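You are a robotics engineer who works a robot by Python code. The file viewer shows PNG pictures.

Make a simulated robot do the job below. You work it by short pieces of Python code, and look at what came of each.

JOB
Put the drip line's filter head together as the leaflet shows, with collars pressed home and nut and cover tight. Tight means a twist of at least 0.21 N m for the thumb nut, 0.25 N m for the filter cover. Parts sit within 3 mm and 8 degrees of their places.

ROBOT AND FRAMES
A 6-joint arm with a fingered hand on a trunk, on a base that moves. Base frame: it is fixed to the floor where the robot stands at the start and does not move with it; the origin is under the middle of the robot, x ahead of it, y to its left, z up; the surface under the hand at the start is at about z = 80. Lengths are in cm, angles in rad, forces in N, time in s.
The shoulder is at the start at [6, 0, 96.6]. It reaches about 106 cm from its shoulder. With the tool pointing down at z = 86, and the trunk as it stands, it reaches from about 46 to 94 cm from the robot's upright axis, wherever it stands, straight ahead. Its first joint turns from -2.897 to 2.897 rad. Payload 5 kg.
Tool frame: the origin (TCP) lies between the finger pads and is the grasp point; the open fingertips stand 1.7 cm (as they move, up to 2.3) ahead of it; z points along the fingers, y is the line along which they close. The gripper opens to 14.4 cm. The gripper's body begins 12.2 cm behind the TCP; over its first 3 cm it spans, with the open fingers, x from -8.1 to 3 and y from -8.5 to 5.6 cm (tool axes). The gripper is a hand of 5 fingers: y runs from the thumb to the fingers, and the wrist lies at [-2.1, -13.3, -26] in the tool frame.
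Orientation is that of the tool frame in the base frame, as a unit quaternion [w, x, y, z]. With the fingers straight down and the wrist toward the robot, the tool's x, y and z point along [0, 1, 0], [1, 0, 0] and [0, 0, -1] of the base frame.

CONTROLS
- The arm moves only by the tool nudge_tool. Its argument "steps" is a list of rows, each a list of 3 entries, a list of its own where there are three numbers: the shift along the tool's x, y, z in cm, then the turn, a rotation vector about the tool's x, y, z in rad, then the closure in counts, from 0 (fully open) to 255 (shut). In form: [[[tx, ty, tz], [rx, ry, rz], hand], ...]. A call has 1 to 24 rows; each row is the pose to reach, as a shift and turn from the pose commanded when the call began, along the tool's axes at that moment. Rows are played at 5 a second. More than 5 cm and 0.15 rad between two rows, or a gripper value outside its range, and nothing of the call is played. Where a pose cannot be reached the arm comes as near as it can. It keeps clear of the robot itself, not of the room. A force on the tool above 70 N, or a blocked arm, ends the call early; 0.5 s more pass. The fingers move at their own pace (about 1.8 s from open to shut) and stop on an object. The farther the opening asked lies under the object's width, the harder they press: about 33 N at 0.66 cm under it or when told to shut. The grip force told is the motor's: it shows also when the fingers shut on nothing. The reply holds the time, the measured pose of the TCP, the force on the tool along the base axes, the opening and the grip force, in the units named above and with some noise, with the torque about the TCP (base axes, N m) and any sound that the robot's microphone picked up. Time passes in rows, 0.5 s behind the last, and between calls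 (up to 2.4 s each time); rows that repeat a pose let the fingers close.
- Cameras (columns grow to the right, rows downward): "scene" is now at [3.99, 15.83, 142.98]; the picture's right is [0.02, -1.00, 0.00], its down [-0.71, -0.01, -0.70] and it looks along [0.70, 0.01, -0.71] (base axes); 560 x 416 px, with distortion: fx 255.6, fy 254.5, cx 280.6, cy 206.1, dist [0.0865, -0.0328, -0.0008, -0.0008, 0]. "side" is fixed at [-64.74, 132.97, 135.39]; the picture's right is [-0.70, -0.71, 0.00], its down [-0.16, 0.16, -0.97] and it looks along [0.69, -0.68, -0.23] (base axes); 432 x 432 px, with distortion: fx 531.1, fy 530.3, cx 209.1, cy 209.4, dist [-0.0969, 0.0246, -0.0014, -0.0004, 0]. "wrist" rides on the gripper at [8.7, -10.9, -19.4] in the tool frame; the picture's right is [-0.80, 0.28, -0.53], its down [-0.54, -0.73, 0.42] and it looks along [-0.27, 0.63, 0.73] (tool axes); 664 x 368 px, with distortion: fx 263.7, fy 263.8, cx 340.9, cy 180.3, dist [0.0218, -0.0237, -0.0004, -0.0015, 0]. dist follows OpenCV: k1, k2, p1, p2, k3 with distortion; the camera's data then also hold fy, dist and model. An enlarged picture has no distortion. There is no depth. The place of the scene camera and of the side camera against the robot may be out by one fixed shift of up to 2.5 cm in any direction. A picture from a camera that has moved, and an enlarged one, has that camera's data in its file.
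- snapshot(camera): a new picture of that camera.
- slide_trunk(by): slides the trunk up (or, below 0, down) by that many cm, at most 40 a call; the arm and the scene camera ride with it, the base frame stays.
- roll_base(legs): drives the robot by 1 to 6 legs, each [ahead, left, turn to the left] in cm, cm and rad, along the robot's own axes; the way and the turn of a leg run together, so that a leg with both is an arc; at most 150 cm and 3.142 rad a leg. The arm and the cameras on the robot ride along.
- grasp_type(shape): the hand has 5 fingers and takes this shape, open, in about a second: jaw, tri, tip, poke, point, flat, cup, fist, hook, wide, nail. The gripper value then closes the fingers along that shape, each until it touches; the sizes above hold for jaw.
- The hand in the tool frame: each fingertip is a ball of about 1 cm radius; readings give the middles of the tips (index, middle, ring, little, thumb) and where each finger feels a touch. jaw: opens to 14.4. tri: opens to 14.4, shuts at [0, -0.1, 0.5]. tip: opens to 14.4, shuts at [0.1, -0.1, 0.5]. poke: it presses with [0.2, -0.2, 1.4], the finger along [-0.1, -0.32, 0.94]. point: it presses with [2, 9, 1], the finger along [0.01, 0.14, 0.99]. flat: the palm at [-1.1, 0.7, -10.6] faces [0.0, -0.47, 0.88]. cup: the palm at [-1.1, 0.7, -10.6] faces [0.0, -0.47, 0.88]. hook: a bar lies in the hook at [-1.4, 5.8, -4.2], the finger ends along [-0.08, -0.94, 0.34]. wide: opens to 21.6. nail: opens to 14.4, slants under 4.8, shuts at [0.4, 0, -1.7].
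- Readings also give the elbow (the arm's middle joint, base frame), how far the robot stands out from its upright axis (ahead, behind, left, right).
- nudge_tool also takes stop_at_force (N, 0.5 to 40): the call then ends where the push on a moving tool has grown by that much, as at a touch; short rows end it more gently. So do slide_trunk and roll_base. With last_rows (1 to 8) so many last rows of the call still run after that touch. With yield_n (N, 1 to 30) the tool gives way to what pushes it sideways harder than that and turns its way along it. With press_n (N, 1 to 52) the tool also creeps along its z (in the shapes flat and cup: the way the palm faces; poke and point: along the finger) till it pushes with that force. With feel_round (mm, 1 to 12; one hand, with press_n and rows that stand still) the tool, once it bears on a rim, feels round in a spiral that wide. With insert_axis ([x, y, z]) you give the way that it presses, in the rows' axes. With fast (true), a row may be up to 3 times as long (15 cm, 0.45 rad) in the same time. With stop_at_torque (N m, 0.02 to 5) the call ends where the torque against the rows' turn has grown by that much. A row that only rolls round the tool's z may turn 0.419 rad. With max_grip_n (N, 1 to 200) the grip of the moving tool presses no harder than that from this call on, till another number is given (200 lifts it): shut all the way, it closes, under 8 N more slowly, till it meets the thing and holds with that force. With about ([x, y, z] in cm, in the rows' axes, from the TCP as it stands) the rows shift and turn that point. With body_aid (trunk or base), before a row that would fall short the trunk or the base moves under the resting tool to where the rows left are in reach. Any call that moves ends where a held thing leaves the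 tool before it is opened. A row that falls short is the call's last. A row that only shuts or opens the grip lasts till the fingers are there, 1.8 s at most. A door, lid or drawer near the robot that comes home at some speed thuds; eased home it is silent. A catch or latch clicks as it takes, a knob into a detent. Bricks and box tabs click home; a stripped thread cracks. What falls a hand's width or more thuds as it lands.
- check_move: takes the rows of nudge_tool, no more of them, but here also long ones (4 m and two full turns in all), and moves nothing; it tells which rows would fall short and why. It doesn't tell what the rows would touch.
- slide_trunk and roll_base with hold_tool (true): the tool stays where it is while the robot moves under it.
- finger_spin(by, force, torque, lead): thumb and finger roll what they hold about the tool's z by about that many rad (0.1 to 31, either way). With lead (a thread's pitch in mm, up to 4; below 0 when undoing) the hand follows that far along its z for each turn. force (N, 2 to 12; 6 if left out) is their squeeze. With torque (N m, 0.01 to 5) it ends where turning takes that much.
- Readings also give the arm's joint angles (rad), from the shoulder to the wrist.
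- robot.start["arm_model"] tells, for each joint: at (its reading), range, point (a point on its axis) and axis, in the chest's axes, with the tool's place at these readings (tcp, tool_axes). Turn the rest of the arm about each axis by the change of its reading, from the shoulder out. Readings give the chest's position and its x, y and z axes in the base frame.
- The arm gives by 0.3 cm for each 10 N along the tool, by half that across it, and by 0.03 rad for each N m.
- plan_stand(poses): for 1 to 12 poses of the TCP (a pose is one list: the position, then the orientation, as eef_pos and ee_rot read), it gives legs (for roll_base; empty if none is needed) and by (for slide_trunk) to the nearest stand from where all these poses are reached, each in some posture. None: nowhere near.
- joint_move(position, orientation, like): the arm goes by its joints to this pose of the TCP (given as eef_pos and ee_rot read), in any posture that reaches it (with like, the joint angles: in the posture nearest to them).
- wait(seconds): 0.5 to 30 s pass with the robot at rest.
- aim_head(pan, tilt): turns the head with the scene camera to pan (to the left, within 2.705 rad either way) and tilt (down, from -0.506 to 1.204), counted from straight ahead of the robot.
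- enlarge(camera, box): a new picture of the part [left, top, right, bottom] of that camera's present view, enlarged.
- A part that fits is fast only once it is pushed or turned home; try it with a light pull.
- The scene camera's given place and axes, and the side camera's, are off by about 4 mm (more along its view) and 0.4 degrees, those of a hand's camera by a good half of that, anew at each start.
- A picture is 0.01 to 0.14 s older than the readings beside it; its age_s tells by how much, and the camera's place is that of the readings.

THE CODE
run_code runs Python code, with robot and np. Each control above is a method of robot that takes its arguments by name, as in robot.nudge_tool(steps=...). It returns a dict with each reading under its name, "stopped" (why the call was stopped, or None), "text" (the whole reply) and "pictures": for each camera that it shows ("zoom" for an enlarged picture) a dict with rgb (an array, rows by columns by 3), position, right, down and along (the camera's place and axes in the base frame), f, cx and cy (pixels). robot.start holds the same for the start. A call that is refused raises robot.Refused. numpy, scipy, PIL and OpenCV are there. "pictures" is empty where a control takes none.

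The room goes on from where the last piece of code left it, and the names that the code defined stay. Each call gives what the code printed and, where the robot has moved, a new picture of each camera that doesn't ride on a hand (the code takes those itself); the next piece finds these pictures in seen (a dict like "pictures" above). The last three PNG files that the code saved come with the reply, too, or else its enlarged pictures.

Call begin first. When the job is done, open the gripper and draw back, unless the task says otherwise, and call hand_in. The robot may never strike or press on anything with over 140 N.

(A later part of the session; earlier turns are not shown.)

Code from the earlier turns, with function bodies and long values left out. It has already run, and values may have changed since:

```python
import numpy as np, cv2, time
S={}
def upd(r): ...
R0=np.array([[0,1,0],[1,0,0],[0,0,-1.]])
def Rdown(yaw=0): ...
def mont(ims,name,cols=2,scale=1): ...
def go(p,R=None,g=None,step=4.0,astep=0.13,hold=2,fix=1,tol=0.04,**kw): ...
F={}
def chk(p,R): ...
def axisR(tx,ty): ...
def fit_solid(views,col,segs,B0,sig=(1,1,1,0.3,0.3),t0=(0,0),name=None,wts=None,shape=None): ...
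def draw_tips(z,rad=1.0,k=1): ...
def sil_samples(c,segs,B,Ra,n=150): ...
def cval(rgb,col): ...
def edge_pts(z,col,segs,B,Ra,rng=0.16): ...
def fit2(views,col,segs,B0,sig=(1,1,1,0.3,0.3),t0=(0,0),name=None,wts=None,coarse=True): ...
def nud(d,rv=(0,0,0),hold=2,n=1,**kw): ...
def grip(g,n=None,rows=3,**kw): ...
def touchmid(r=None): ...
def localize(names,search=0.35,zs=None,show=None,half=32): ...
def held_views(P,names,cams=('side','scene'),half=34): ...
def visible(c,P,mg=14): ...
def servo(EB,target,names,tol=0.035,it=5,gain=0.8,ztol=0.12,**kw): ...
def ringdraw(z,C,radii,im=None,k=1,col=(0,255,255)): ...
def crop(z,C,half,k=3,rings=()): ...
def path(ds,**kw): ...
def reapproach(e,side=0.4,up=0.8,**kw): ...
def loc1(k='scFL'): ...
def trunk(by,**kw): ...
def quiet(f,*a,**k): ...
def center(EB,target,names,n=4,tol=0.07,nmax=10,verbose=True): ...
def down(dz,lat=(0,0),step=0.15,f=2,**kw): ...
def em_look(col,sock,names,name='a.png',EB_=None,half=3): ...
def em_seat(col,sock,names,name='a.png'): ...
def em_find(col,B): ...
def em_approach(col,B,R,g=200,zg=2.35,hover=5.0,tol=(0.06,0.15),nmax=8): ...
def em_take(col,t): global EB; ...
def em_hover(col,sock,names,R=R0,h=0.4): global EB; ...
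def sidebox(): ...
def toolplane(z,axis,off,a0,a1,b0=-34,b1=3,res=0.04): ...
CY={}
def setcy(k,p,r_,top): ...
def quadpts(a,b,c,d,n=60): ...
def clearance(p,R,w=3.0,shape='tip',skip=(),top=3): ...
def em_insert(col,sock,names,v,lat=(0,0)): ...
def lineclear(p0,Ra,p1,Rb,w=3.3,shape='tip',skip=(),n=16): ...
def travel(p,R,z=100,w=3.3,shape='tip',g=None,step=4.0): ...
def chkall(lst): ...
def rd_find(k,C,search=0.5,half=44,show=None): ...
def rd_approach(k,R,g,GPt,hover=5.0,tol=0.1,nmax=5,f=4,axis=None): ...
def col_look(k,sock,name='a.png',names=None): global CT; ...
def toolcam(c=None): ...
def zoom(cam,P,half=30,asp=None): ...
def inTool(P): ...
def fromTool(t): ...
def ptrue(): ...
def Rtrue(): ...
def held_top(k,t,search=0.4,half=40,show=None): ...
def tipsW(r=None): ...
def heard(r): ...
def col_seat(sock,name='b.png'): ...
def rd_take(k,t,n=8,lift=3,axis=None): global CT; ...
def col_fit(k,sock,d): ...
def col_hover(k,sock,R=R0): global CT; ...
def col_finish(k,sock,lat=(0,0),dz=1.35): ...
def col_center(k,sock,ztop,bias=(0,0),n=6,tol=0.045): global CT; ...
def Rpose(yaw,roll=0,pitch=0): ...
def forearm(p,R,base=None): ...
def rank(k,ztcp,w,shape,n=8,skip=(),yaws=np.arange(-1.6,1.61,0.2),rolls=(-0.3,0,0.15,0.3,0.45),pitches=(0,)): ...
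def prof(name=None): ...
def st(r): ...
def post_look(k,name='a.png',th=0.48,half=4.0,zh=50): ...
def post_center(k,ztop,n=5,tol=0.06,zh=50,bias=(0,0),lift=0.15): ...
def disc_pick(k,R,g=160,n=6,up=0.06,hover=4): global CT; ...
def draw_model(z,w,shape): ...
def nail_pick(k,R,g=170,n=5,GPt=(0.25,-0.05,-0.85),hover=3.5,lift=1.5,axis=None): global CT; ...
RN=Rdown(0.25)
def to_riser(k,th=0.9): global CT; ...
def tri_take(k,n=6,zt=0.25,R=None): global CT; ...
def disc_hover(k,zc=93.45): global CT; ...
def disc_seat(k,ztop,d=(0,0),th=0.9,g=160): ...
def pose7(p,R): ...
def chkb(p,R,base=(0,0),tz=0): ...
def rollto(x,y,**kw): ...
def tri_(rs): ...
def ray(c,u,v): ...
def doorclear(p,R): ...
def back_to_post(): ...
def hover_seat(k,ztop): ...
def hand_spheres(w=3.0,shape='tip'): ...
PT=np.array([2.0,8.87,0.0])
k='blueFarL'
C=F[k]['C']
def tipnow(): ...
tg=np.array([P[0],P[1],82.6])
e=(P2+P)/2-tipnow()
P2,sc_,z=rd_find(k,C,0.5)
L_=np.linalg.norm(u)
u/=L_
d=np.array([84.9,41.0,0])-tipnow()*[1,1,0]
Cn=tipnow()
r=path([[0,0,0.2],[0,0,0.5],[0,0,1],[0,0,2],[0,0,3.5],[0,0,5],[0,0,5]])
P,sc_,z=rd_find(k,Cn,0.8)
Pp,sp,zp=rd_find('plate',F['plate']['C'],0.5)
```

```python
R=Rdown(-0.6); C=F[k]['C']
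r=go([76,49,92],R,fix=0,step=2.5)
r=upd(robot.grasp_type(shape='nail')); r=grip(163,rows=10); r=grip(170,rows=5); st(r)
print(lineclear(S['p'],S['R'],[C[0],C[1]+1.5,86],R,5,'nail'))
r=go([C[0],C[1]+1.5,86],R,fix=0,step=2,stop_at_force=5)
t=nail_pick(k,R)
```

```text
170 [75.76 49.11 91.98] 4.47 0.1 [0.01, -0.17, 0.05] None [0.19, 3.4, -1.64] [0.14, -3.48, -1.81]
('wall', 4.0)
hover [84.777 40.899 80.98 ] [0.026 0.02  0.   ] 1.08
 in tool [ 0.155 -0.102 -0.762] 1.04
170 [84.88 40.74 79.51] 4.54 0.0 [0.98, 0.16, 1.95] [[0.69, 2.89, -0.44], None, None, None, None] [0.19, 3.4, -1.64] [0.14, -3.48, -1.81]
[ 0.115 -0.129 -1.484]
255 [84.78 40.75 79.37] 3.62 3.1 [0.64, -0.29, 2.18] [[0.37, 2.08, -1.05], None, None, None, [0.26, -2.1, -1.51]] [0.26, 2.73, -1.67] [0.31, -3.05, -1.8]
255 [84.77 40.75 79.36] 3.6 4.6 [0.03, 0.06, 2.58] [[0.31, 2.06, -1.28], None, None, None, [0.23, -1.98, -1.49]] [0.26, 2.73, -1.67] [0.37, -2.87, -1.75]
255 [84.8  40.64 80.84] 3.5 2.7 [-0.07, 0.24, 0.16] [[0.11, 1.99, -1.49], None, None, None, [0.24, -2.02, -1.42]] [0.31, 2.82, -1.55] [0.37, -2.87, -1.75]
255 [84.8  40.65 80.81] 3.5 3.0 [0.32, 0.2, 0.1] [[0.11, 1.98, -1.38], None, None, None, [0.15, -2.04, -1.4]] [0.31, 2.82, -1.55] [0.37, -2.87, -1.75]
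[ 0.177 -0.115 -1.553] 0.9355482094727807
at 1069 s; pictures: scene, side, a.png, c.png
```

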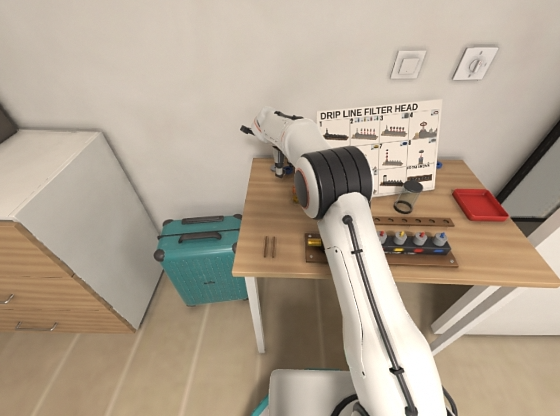

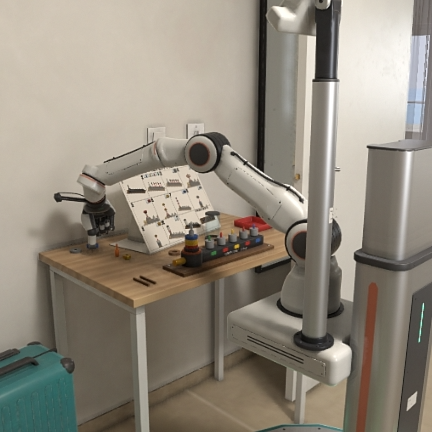

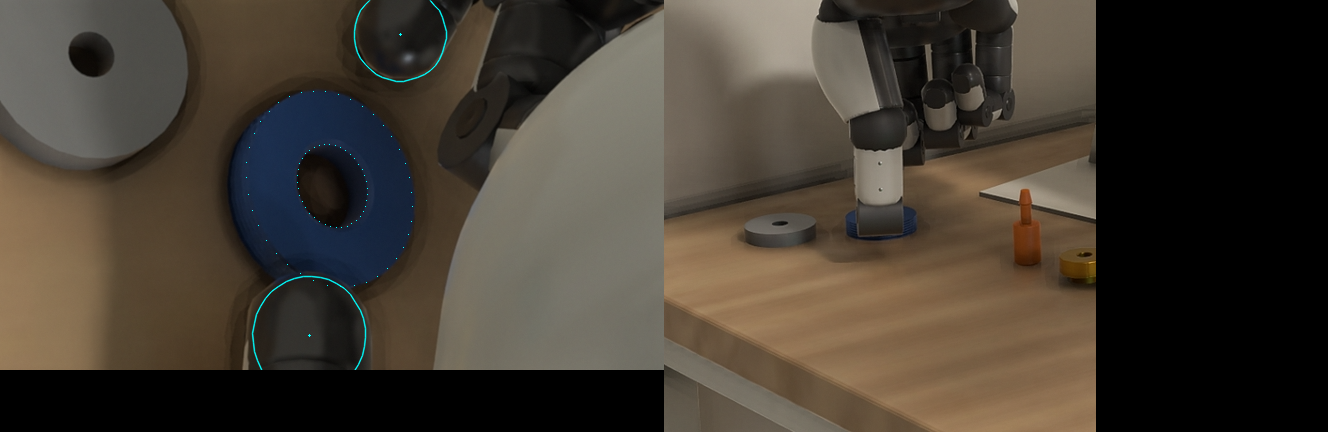

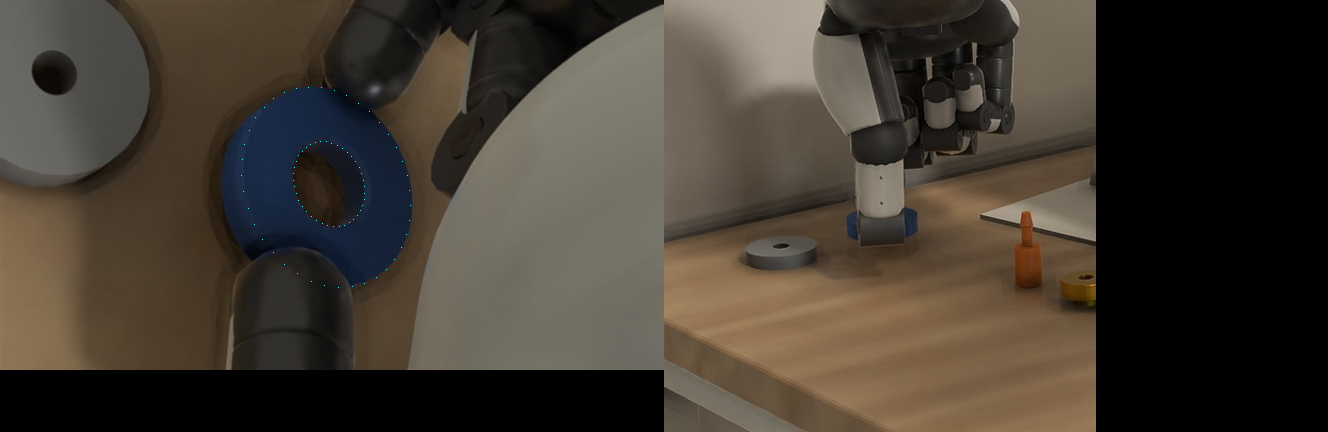

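```python
def withdraw_left():
    way=[([84,44.5,86.5],S['R']),([76,48,92],Rdown(-0.6)),([59,45,98.5],Rdown(-0.2))]
    p0,R_=S['p'],S['R']
    for p,Rw in way:
        c=lineclear(p0,R_,p,Rw,4.5,'nail'); print(c); p0,R_=np.array(p),Rw
    for p,Rw in way: r=go(p,Rw,fix=0,step=2.2,hold=0)
    st(r); assert r.get('touch') and r['touch'][0] and r['touch'][4]
CY.pop(k,None)
withdraw_left()
if to_riser(k,th=0.9)>0.8: t=tri_take(k,zt=0.25)
```

```text
('plate', 3.3)
('wall', 4.9)
('leaf', 8.3)
255 [58.99 44.86 98.27] 3.38 2.8 None [[0.07, 2.03, -1.3], None, None, None, [0.17, -1.99, -1.29]] [0.36, 2.68, -1.61] [0.27, -2.85, -1.67]
path ('rod', 6.1)
255 [60.08 -7.7  80.75] 3.46 2.3 [0.25, -0.43, -0.85] [[0.08, 2.01, -1.26], None, None, None, [0.28, -2.0, -1.36]] [0.36, 2.68, -1.61] [0.45, -2.88, -1.82]
STOPPED stopped in row 8: the force on the tool changed by as much as was asked; the commanded pose now lies on the row's line, as far along as the tool got
255 [59.87 -7.64 80.21] 3.42 3.1 None [[0.13, 1.84, -1.42], None, None, None, [0.16, -2.18, -1.45]] [0.36, 2.68, -1.61] [0.32, -2.89, -1.66]
on strip [59.915 -7.775 81.63 ] 1.3046725729499886
hover [59.882 -7.667 81.63 ] [-0.033  0.108  0.   ] 1.29
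 in tool [-0.153 -0.235  0.236] 1.21
 in tool [-0.008 -0.041  0.195] 1.26
255 [59.81 -7.73 81.81] 3.29 6.1 [0.01, 0.05, -0.06] [[0.96, 1.75, 0.57], [-0.74, 1.76, 0.58], None, None, [-0.13, -1.92, 0.35]] [1.18, 2.58, 0.53] [0.02, -2.89, 0.36]
255 [59.67 -7.85 83.92] 3.29 6.2 [0.17, 0.37, -0.01] [[0.88, 1.68, 0.6], [-0.72, 1.71, 0.65], None, None, [-0.08, -2.02, 0.43]] [1.18, 2.58, 0.53] [0.02, -2.89, 0.36]
255 [59.67 -7.85 83.9 ] 3.29 6.1 [0.14, 0.04, -0.23] [[0.85, 1.7, 0.57], [-0.7, 1.78, 0.62], None, None, [-0.06, -2.05, 0.38]] [1.18, 2.58, 0.53] [0.02, -2.89, 0.36]
[ 0.023 -0.038  0.232] 1.1038778446591888
at 1101 s; pictures: scene, side, b.png, a.png, c.png
```

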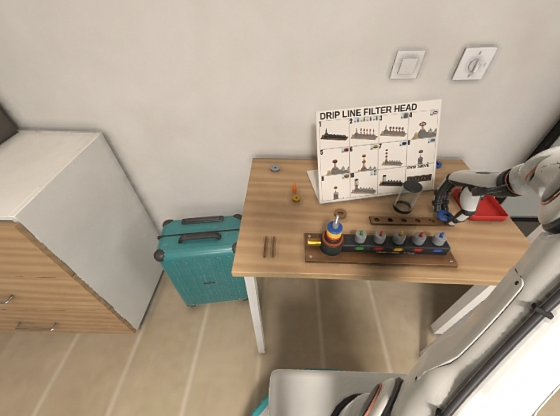

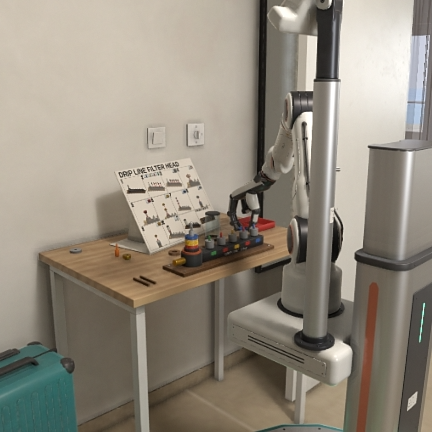

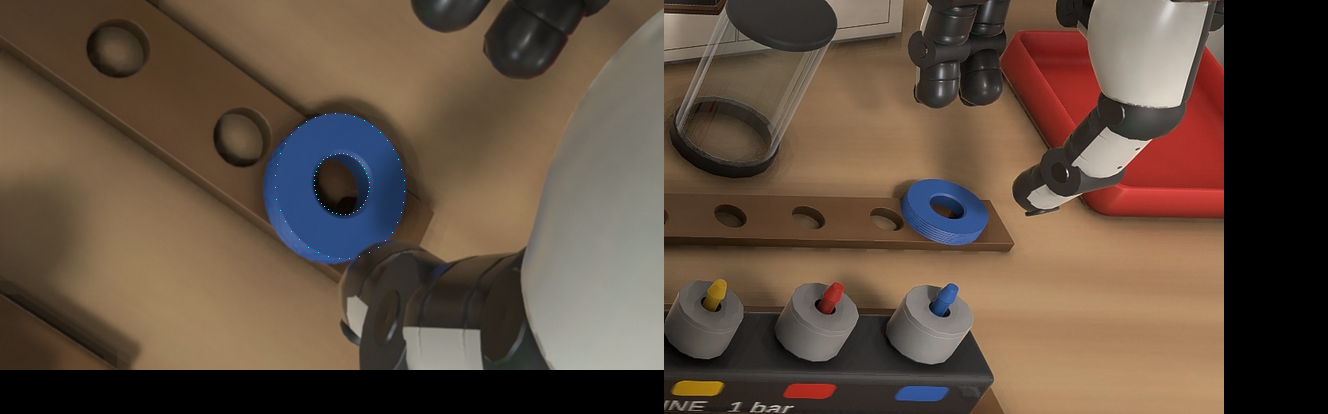

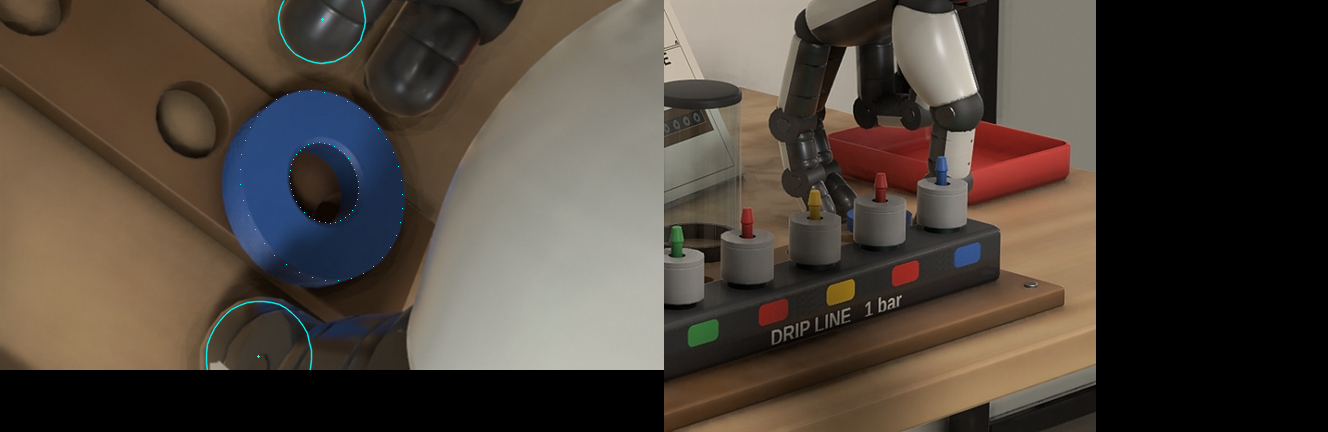

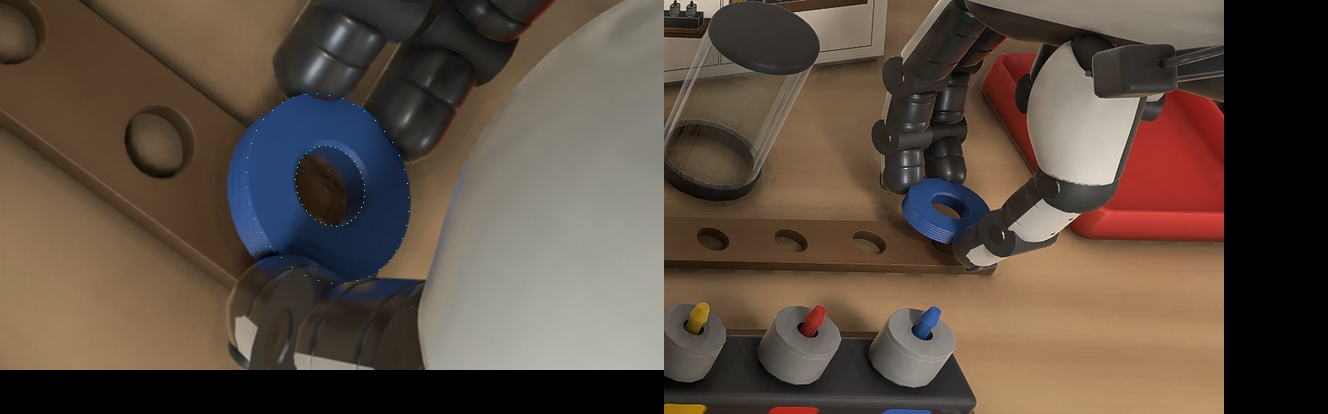

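```python
hover_seat(k,91.3)
```

```text
255 [48.74 28.18 97.52] 3.29 5.9 [-0.17, 0.6, -0.01] [[0.93, 1.71, 0.46], [-0.67, 1.85, 0.69], None, None, [-0.07, -2.0, 0.44]] [1.18, 2.58, 0.53] [0.02, -2.89, 0.36]
[ 0.023 -0.038  0.232] -> [ 0.037 -0.038  0.232] 1.0231388296439068
e [-0.042 -0.039 -0.087]
 err [-0.045  0.047 -0.085] mean [-0.045  0.047 -0.085] 0.91
 err [ 0.071 -0.058 -0.08 ] mean [ 0.035 -0.029 -0.04 ] 0.94
 err [-0.026 -0.001  0.012] mean [-0.009 -0.     0.004] 0.9
top [48.687 28.261 93.438] rel [0.027 0.001] in tool [ 0.017 -0.02   0.232] 0.91 F [0.5, 1.3, 0.0]
(array([48.687, 28.261, 93.438]), array([-0.009, -0.   ,  0.004]))
[48.72 28.22 91.38] [-0.1, 0.4, 1.4] [[0.86, 1.69, 0.46], [-0.81, 1.75, 0.53], None, None, [-0.11, -2.02, 0.32]] []
top [48.713 28.213 91.172] rel [ 0.053 -0.047] in tool [ 0.007 -0.027  0.232] 0.88 F [-0.26, 0.3, 1.75]
[]
seated (array([48.658, 28.318, 91.3  ]), 1, np.float64(0.9656512089687146))
True
at 1121 s; pictures: scene, side, a.png, b.png
```

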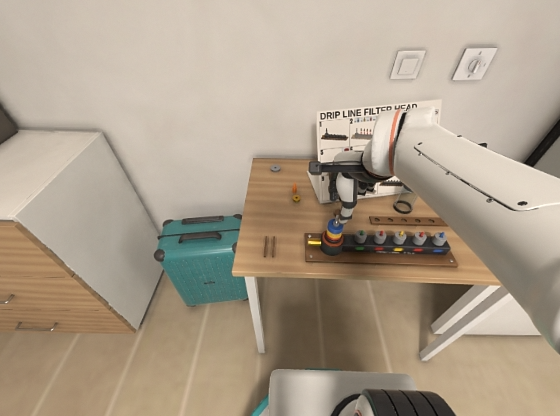

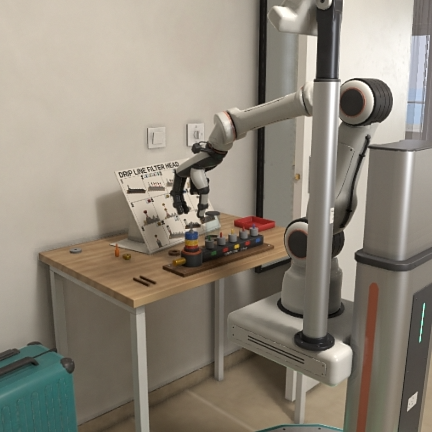

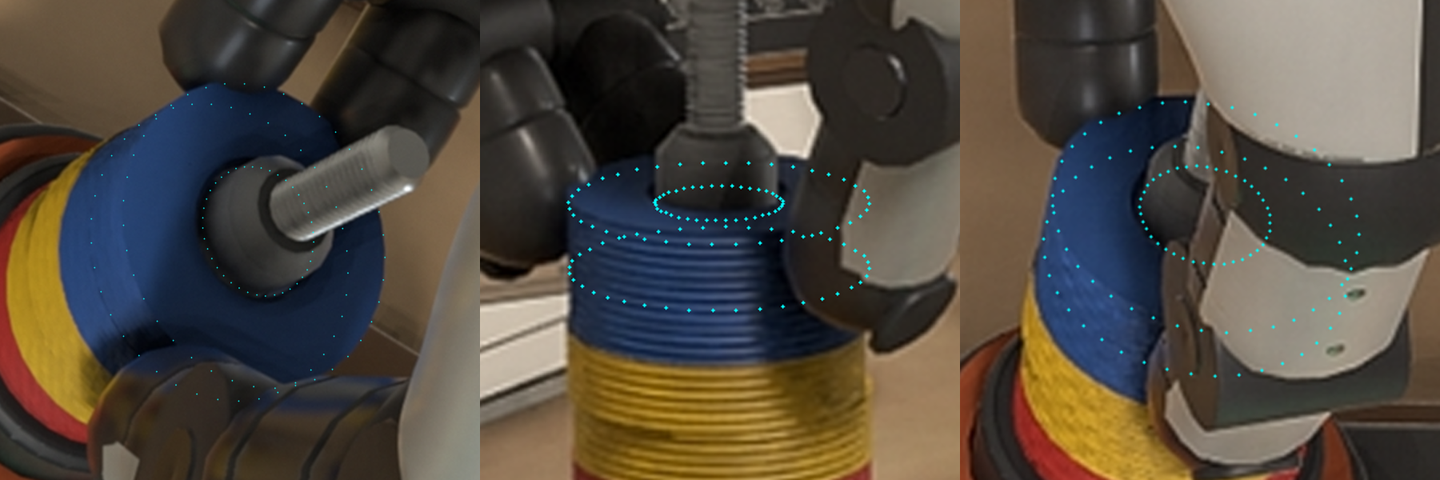

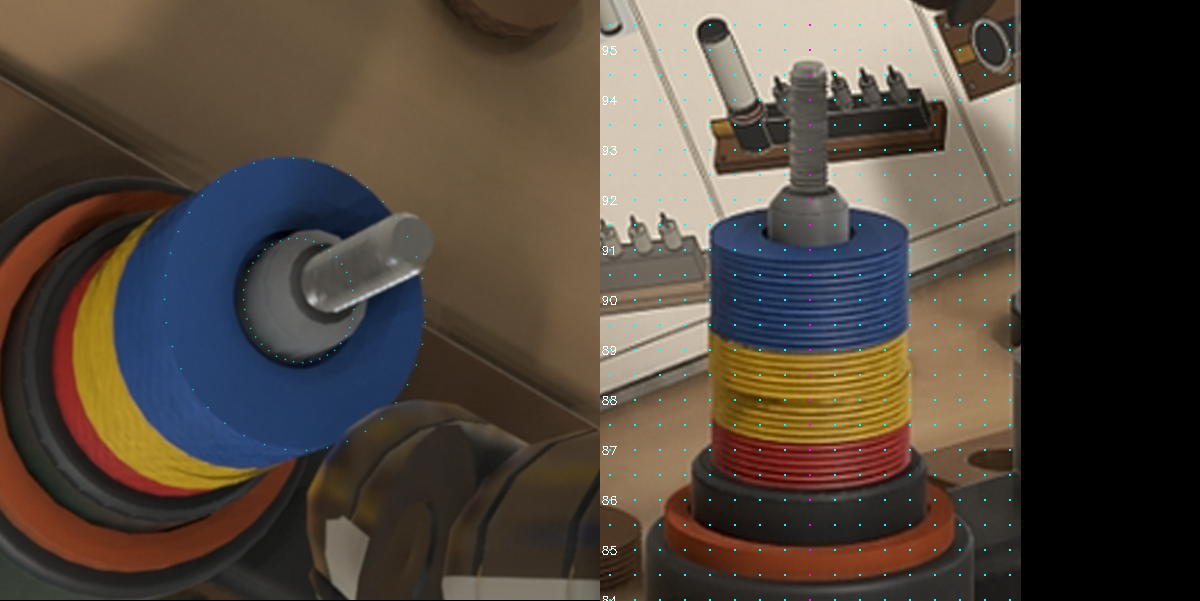

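```python
r=go([51,18,103],R0,fix=0,step=2.5)
r=upd(robot.grasp_type(shape='point')); S['g']=0
r=rollto(10,2)
r=upd(robot.slide_trunk(by=8)); print(S['p'],r['chest position'])
k='blueR'; C=F[k]['C']
for yaw in (0,0.2,0.4,0.6,0.8):
    for pit in (-0.1,-0.25):
        R=Rpose(yaw,0,pit); out=[]
        for tp in ([90.17,-18.23,81.5],[90.17,-18.23,88],[83.8,-19,81.5]):
            p=np.array(tp)-R@PT; out.append(clearance(p,R,0,'point',skip=(k,),top=2))
        p=np.array([90.17,-18.23,81.5])-R@PT
        print(yaw,pit,out,forearm(p,R),doorclear(p,R),doorclear(p-[6.4,0.8,0],R),chk(p,R)[:40].split('\n')[0])
```

```text
base [10.25, 1.83, -0.003] None [ 61.29  -6.15 102.7 ] []
[ 61.26  -6.18 110.86] [10.27, 2.04, 105.56]
0 -0.1 [[('wall', 4.0), ('leaf', 5.8)], [('wall', 4.0), ('leaf', 5.9)], [('tray', 2.1), ('leaf', 6.0)]] 17.0 16.7 13.5 every row is in reach
0 -0.25 [[('wall', 3.3), ('leaf', 5.9)], [('wall', 3.3), ('leaf', 6.0)], [('tray', 3.4), ('leaf', 6.1)]] 15.1 18.1 15.3 every row is in reach
0.2 -0.1 [[('wall', 4.0), ('tray', 6.2)], [('wall', 4.0), ('leaf', 7.4)], [('tray', 2.1), ('leaf', 7.0)]] 18.6 14.2 10.9 every row is in reach
0.2 -0.25 [[('wall', 3.2), ('leaf', 7.6)], [('wall', 3.2), ('leaf', 7.4)], [('tray', 3.4), ('leaf', 7.0)]] 16.5 16.4 13.5 every row is in reach
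0.4 -0.1 [[('wall', 3.9), ('tray', 6.7)], [('wall', 3.9), ('leaf', 8.5)], [('tray', 2.4), ('leaf', 7.6)]] 20.1 12.5 9.2 every row is in reach
0.4 -0.25 [[('wall', 2.1), ('leaf', 8.0)], [('wall', 2.1), ('leaf', 8.4)], [('tray', 3.7), ('leaf', 7.6)]] 17.6 15.1 12.2 every row is in reach
0.6 -0.1 [[('wall', 2.2), ('tray', 7.5)], [('wall', 2.2), ('leaf', 9.0)], [('tray', 2.9), ('leaf', 7.6)]] 21.4 11.4 8.2 every row is in reach
0.6 -0.25 [[('wall', 0.6), ('leaf', 8.0)], [('wall', 0.6), ('leaf', 8.8)], [('tray', 4.1), ('wall', 6.9)]] 18.6 14.3 11.5 every row is in reach
0.8 -0.1 [[('wall', 0.5), ('leaf', 8.0)], [('wall', 0.5), ('leaf', 9.2)], [('tray', 3.6), ('wall', 6.8)]] 22.0 11.0 8.0 every row is in reach
0.8 -0.25 [[('wall', -0.9), ('leaf', 8.0)], [('wall', -0.9), ('leaf', 8.8)], [('tray', 4.7), ('wall', 5.5)]] 19.1 14.0 11.3 every row is in reach
at 1128 s; pictures: scene, side
```

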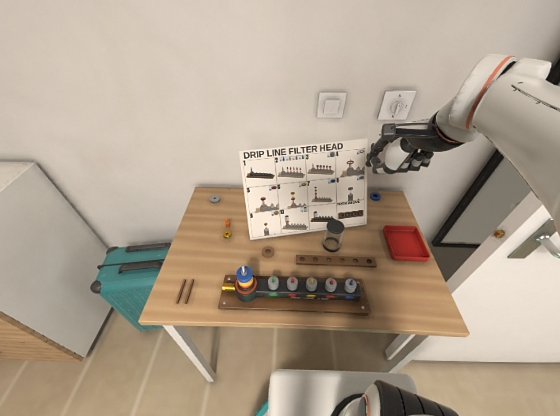

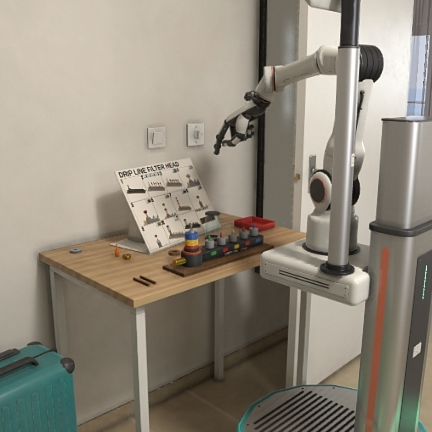

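```python
R=Rpose(0.0,0,-0.18)
way=[([72,-18.5,97],R),(np.array([C[0],C[1],85.0])-R@PT,R)]
p0,R_=S['p'],S['R']
for p,Rw in way: print(lineclear(p0,R_,p,Rw,0,'point'),forearm(p,Rw),doorclear(p,Rw)); p0,R_=np.array(p),Rw
r=go(way[0][0],R,fix=0,step=3,hold=0); r=go(way[1][0],R,fix=0,step=2,stop_at_force=5); st(r)
P,sc_,z=rd_find(k,C,0.6); print(P,sc_,tipnow())
assert np.linalg.norm(P-C)<0.5
tg=np.array([P[0]-0.2,P[1],82.6]); r=nud(tg-tipnow(),n=3); print(tipnow())
e=tg-tipnow()
r=down(1.6,(e[0]*0.5,e[1]*0.5),f=1.5,step=0.1); st(r); print(tipnow())
mont([draw_tips(dict(z,rgb=ringdraw(z,P,F[k]['radii']))),draw_tips(zoom('wrist',P,44)),zoom('scene',P,35)],'a.png',3)
```

```text
('leaf', 5.5) 28.9 15.4
('blueR', 2.9) 17.6 17.4
0 [ 81.63 -20.28  86.57] 0.0 0.0 [0.12, -0.27, -0.2] None [1.98, 8.84, -0.01] [2.57, 4.39, -3.79]
[ 90.115 -18.3    80.985] 0.9539371552165647 [ 90.327 -18.314  84.972]
[ 89.737 -18.354  82.562]
STOPPED stopped in row 12: the force on the tool changed by as much as was asked; the commanded pose now lies on the row's line, as far along as the tool got
0 [ 81.22 -20.4   83.13] 0.0 0.1 None [[1.69, 8.65, 0.71], None, None, None, None] [1.99, 8.91, -0.08] [2.57, 4.39, -3.79]
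[ 90.001 -18.423  81.603]
at 1141 s; pictures: scene, side, a.png
```

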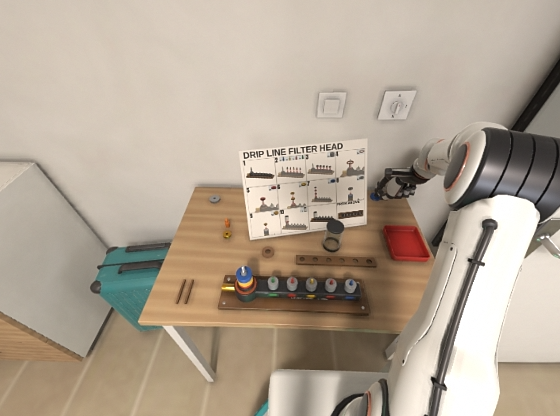

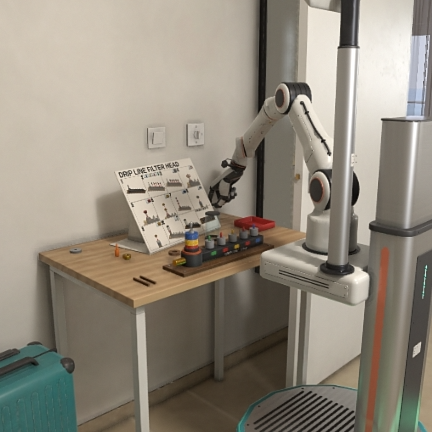

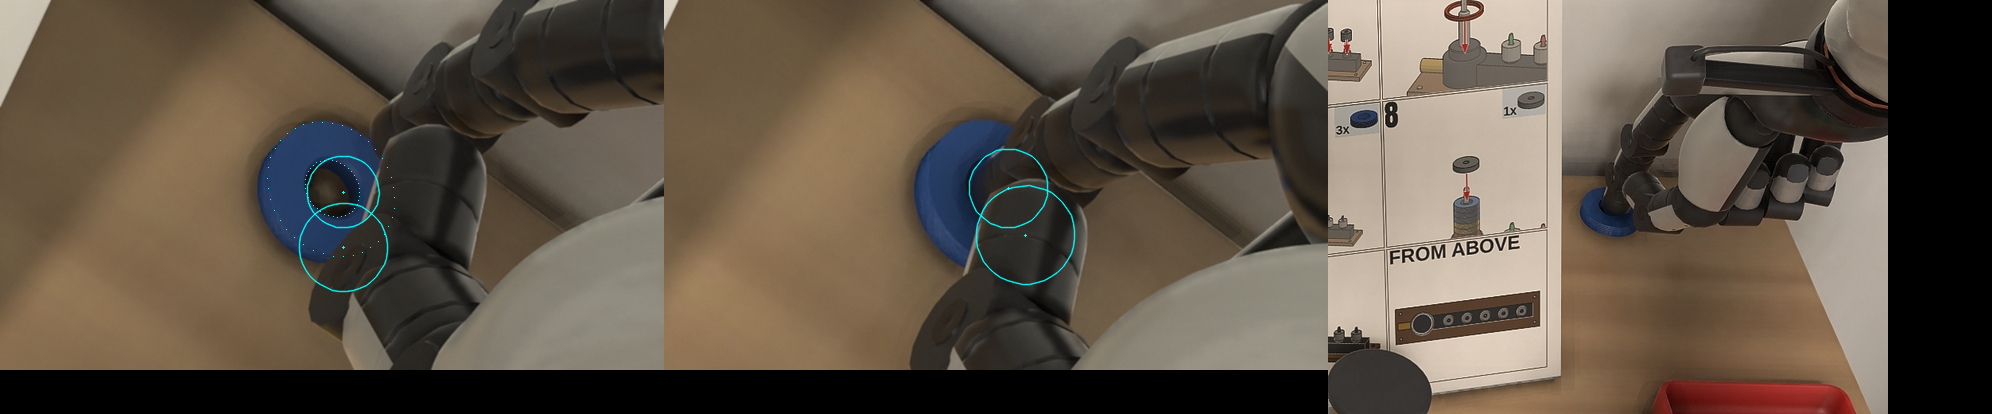

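```python
d=np.array([83.7,-19.0,0])-tipnow()*[1,1,0]
r=path([d*i/22 for i in range(1,23)]+[d]*2,press_n=2); st(r); print(tipnow())
Cn=tipnow(); Cn[2]=80.98
r=path([[0,0,0.2],[0,0,0.5],[0,0,1],[0,0,2],[0,0,3.5],[0,0,5],[0,0,5]]); st(r)
P,sc_,z=rd_find(k,Cn,0.8); print(P,sc_); F[k]['C']=P; setcy(k,P,2.0,81.0)
mont([draw_tips(dict(z,rgb=ringdraw(z,P,F[k]['radii']))),zoom('scene',P+[0,0,2],36)],'a.png',2)
for yw in (0.2,0.4,0.6,0.8): print(yw,[clearance([P[0],P[1],z_],Rdown(yw),5,'nail',skip=(k,),top=2) for z_ in (79.4,84,90,98.5)],doorclear([P[0],P[1],79.4],Rdown(yw)),chk([P[0],P[1],79.4],Rdown(yw))[:20])
for p in ([66,-12,98],[70,-14,97]): print(clearance(p,Rdown(0.2),14.4,'tip'),doorclear(p,Rdown(0.2)))
```

```text
0 [ 74.75 -20.99  82.99] 13.59 0.1 [0.35, 0.02, 2.28] [[2.0, 8.92, 0.51], None, None, None, None] [2.02, 8.81, 0.03] [2.57, 4.39, -3.79]
[ 83.423 -18.98   81.427]
0 [ 74.85 -20.92  87.97] 13.59 0.2 None None [2.05, 8.94, 0.01] [2.57, 4.39, -3.79]
[ 83.589 -19.009  80.98 ] 0.9879009295286667
0.2 [[('tray', 1.7), ('wall', 3.8)], [('tray', 3.6), ('wall', 3.8)], [('wall', 3.8), ('leaf', 6.0)], [('wall', 3.8), ('leaf', 6.5)]] 15.7 every row is in reac
0.4 [[('tray', 2.2), ('wall', 4.3)], [('tray', 3.9), ('wall', 4.3)], [('wall', 4.3), ('leaf', 5.2)], [('wall', 4.3), ('leaf', 5.2)]] 14.3 every row is in reac
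0.6 [[('tray', 2.9), ('wall', 3.7)], [('wall', 3.7), ('tray', 4.4)], [('wall', 3.7), ('leaf', 4.2)], [('wall', 3.7), ('leaf', 3.9)]] 13.4 every row is in reac
0.8 [[('wall', 3.3), ('tray', 3.8)], [('wall', 3.3), ('leaf', 3.8)], [('leaf', 3.2), ('wall', 3.3)], [('leaf', 2.8), ('wall', 3.3)]] 12.9 every row is in reac
[('leaf', 8.1), ('cover', 12.8), ('tray', 14.3)] 17.5
[('leaf', 4.6), ('tray', 12.8), ('cover', 15.3)] 15.4
at 1148 s; pictures: scene, side, a.png
```

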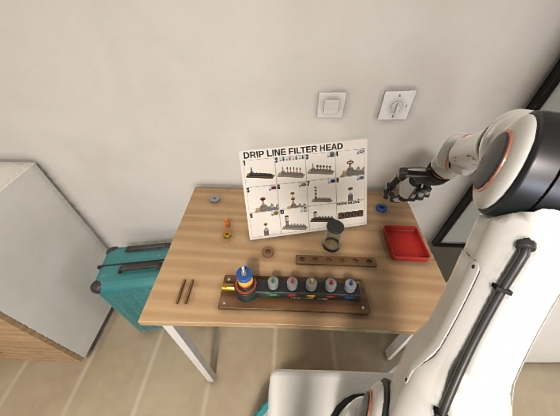

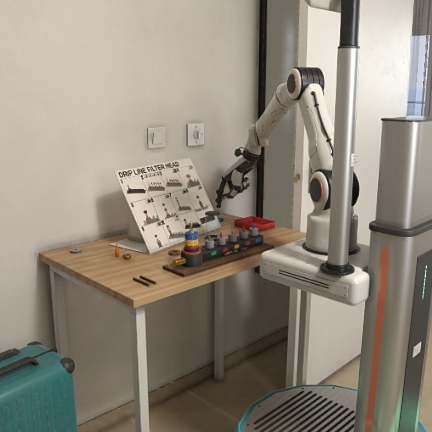

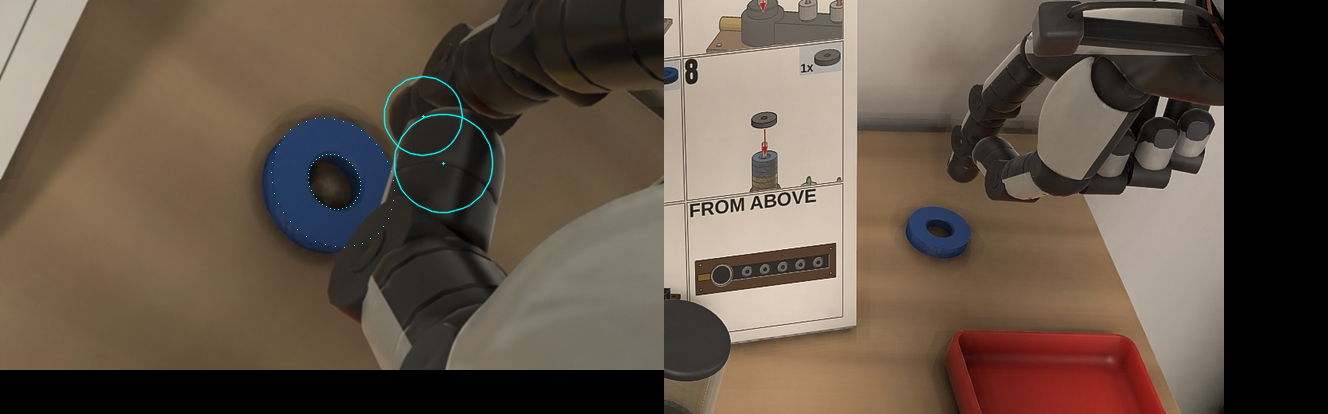

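```python
print(clearance([73,-18,96],Rdown(0.1),14.4,'tip'),doorclear([73,-18,96],Rdown(0.1)))
r=go([73,-18,96],Rdown(0.1),fix=0,step=2.5)
r=upd(robot.grasp_type(shape='nail')); r=grip(163,rows=10); r=grip(170,rows=5); st(r)
R=Rdown(0.6); C=F[k]['C']
print(lineclear(S['p'],S['R'],[C[0],C[1],88],R,5,'nail'),[doorclear(np.array([73,-18,96])*(1-s)+s*np.array([C[0],C[1],88]),Rdown(0.1+0.5*s)) for s in (0,.25,.5,.75,1)])
r=go([C[0],C[1],88],R,fix=0,step=2,stop_at_force=5)
t=nail_pick(k,R)
```

```text
[('leaf', 6.0), ('tray', 11.8), ('wall', 12.6)] 13.2
170 [ 72.94 -17.95  95.97] 4.43 0.0 [-0.08, 0.01, 0.07] None [0.2, 3.42, -1.6] [0.27, -3.47, -1.77]
('wall', 3.7) [13.2, 12.8, 12.9, 13.1, 13.4]
hover [ 83.669 -19.096  80.98 ] [ 0.08  -0.087  0.   ] 1.03
 in tool [ 0.489 -0.254 -0.978] 1.06
 in tool [ 0.222 -0.045 -0.77 ] 1.05
170 [ 83.56 -19.17  79.41] 4.53 0.2 [0.0, 0.35, 1.88] [[0.77, 2.9, -0.43], None, None, None, None] [0.2, 3.42, -1.6] [0.27, -3.47, -1.77]
[ 0.122  0.054 -1.523]
255 [ 83.52 -19.16  79.48] 3.55 5.0 [0.48, 0.03, 2.35] [[0.36, 2.0, -1.18], None, None, None, [0.47, -1.96, -1.57]] [0.26, 2.67, -1.73] [0.29, -2.77, -1.81]
255 [ 83.52 -19.17  79.48] 3.54 5.1 [0.0, 0.76, 2.52] [[0.33, 1.96, -1.17], None, None, None, [0.39, -2.02, -1.47]] [0.26, 2.67, -1.73] [0.29, -2.77, -1.81]
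255 [ 83.63 -19.22  80.82] 3.43 5.3 [0.09, -0.01, -0.17] [[0.15, 1.95, -1.47], None, None, None, [0.37, -2.05, -1.48]] [0.3, 2.69, -1.61] [0.18, -2.83, -1.89]
255 [ 83.63 -19.23  80.82] 3.43 5.5 [-0.05, 0.01, 0.01] [[0.21, 1.88, -1.56], None, None, None, [0.34, -2.01, -1.42]] [0.27, 2.58, -1.79] [0.22, -2.96, -1.71]
[ 0.196 -0.114 -1.512] 0.930712107703344
at 1176 s; pictures: scene, side, a.png, c.png
```

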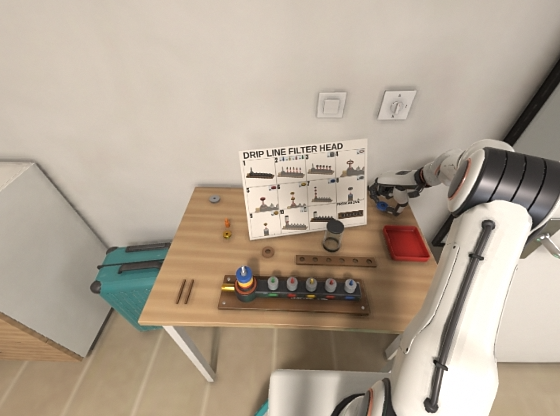

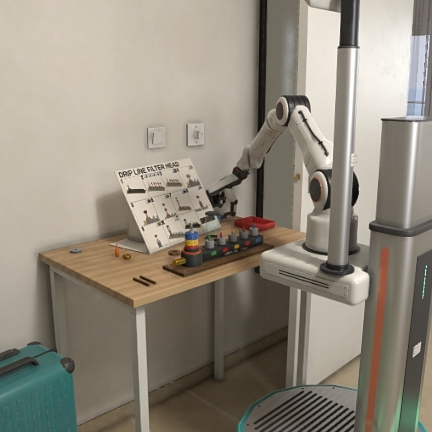

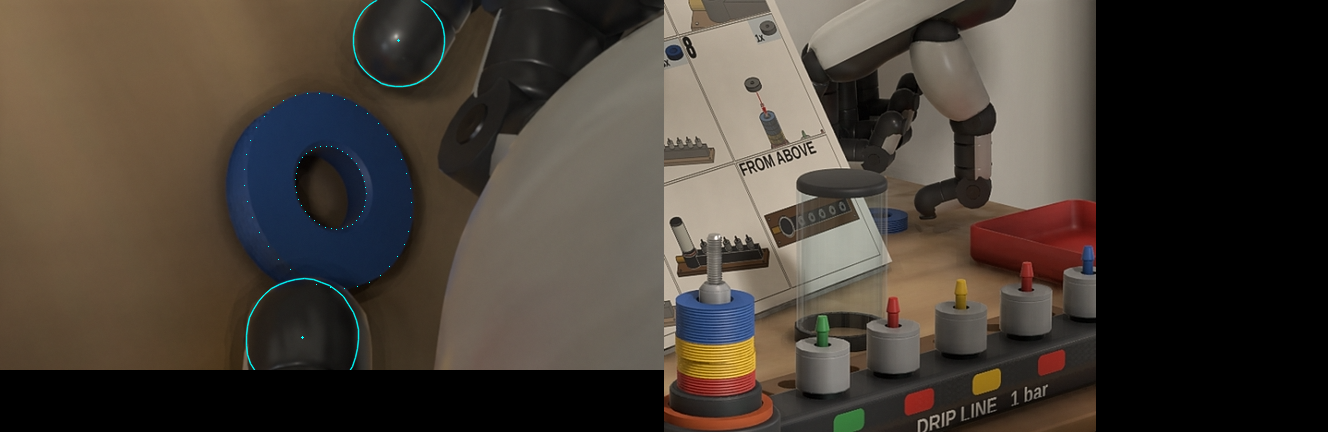

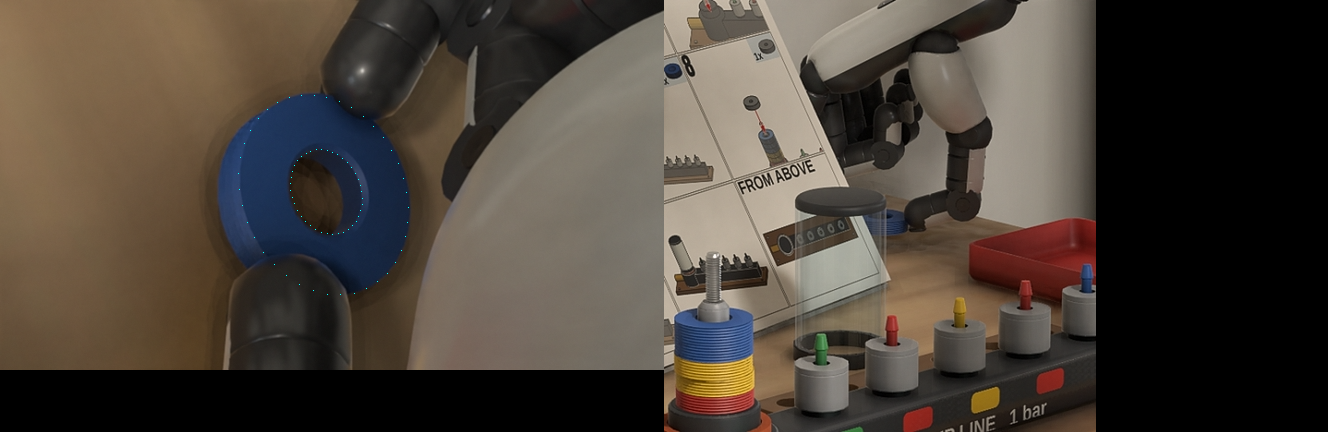

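```python
CY.pop(k,None)
c=lineclear([83.6,-19.2,98.5],R,[59.9,-8.3,98.5],RN,4.7,'nail'); print(c); assert c[1]>2
if to_riser(k,th=0.9)>0.8: t=tri_take(k,zt=0.25)
```

```text
('leaf', 3.3)
path ('leaf', 3.3)
255 [59.86 -8.15 80.71] 3.33 5.3 [0.11, -0.03, -0.49] [[0.36, 1.9, -1.35], None, None, None, [0.43, -2.06, -1.42]] [0.4, 2.67, -1.63] [0.29, -2.82, -1.65]
STOPPED stopped in row 8: the force on the tool changed by as much as was asked; the commanded pose now lies on the row's line, as far along as the tool got
255 [59.79 -8.18 80.27] 3.33 5.2 None [[0.34, 1.84, -1.45], None, None, None, [0.44, -1.97, -1.35]] [0.4, 2.67, -1.63] [0.29, -2.82, -1.65]
on strip [59.833 -8.025 81.63 ] 1.175617235286314
hover [59.669 -8.037 81.63 ] [-0.163 -0.013  0.   ] 1.24
STOPPED stopped in row 5: the force on the tool changed by as much as was asked; the commanded pose now lies on the row's line, as far along as the tool got
at 1198 s; pictures: scene, side, b.png, a.png
```

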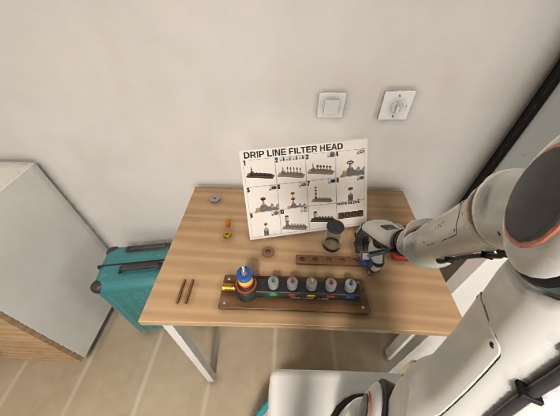

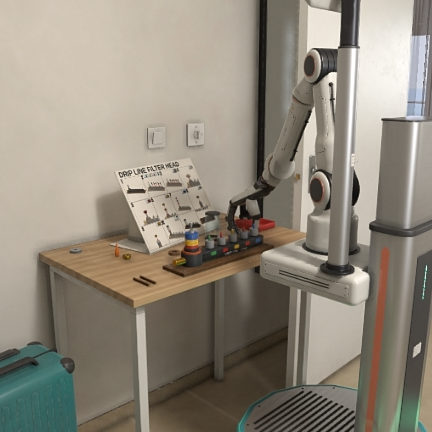

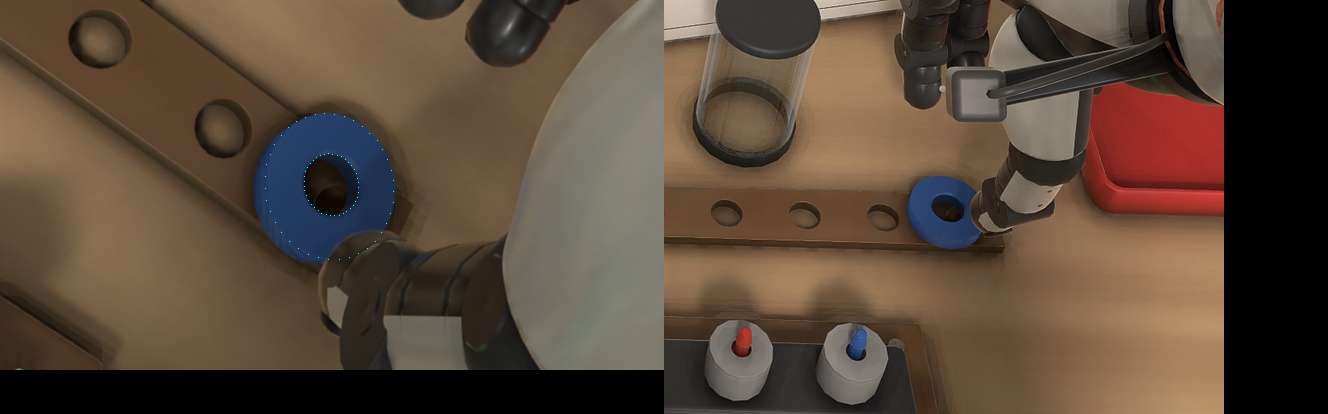

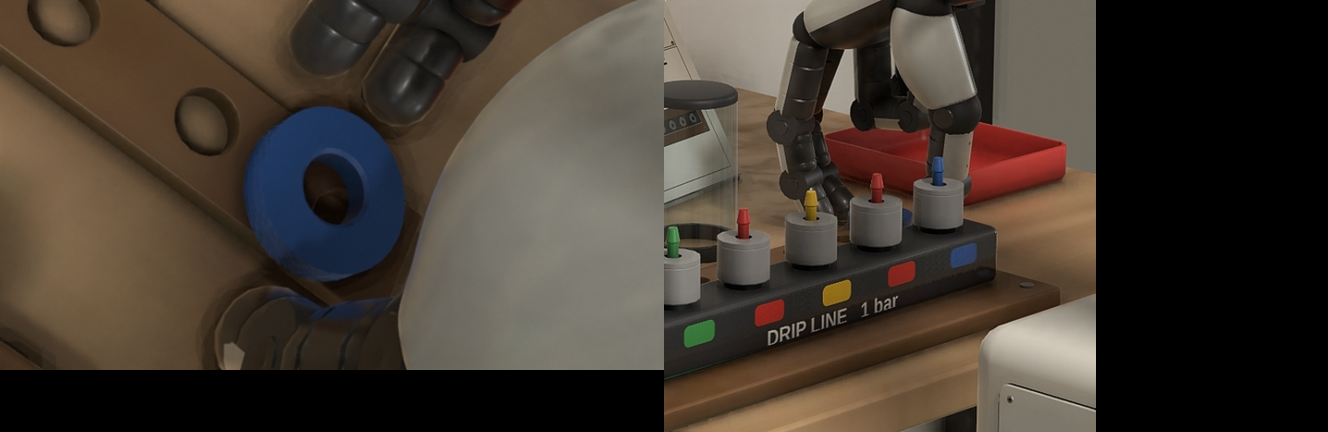

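```python
print(S['p'],S['r']['ft_force'],S['r'].get('touch'))
r=nud([0,0,1.5],n=3)
P,sc_,z=rd_find(k,F[k]['C'],0.6); print(P,sc_); F[k]['C']=P
t=tri_take(k,zt=0.33)
```

```text
[59.83 -7.73 81.73] [0.3, -0.6, 2.6] [None, None, None, None, [0.58, -4.35, 1.64]]
[59.833 -8.085 81.63 ] 1.1403813122603093
hover [59.682 -7.987 81.63 ] [-0.151  0.097  0.   ] 1.24
 in tool [ 0.043 -0.034  0.544] 1.19
 in tool [0.021 0.077 0.25 ] 1.2
255 [59.66 -8.1  81.92] 3.19 6.0 [-0.04, 0.12, 0.2] [[0.94, 1.82, 0.59], [-1.02, 1.75, 0.47], None, None, [0.11, -2.0, 0.48]] [1.26, 2.6, 0.64] [0.06, -2.9, 0.53]
255 [59.86 -8.15 83.92] 3.18 6.7 [0.4, 0.03, 0.14] [[1.08, 1.8, 0.56], [-0.98, 1.84, 0.48], None, None, [0.13, -2.06, 0.54]] [1.26, 2.6, 0.64] [0.06, -2.9, 0.53]
255 [59.86 -8.15 83.92] 3.18 6.2 [0.05, 0.12, -0.22] [[1.01, 1.77, 0.6], [-1.03, 1.87, 0.47], None, None, [0.09, -1.93, 0.43]] [1.26, 2.6, 0.64] [0.06, -2.9, 0.53]
[0.036 0.012 0.26 ] 1.0008153393942663
at 1208 s; pictures: scene, side, a.png, c.png
```

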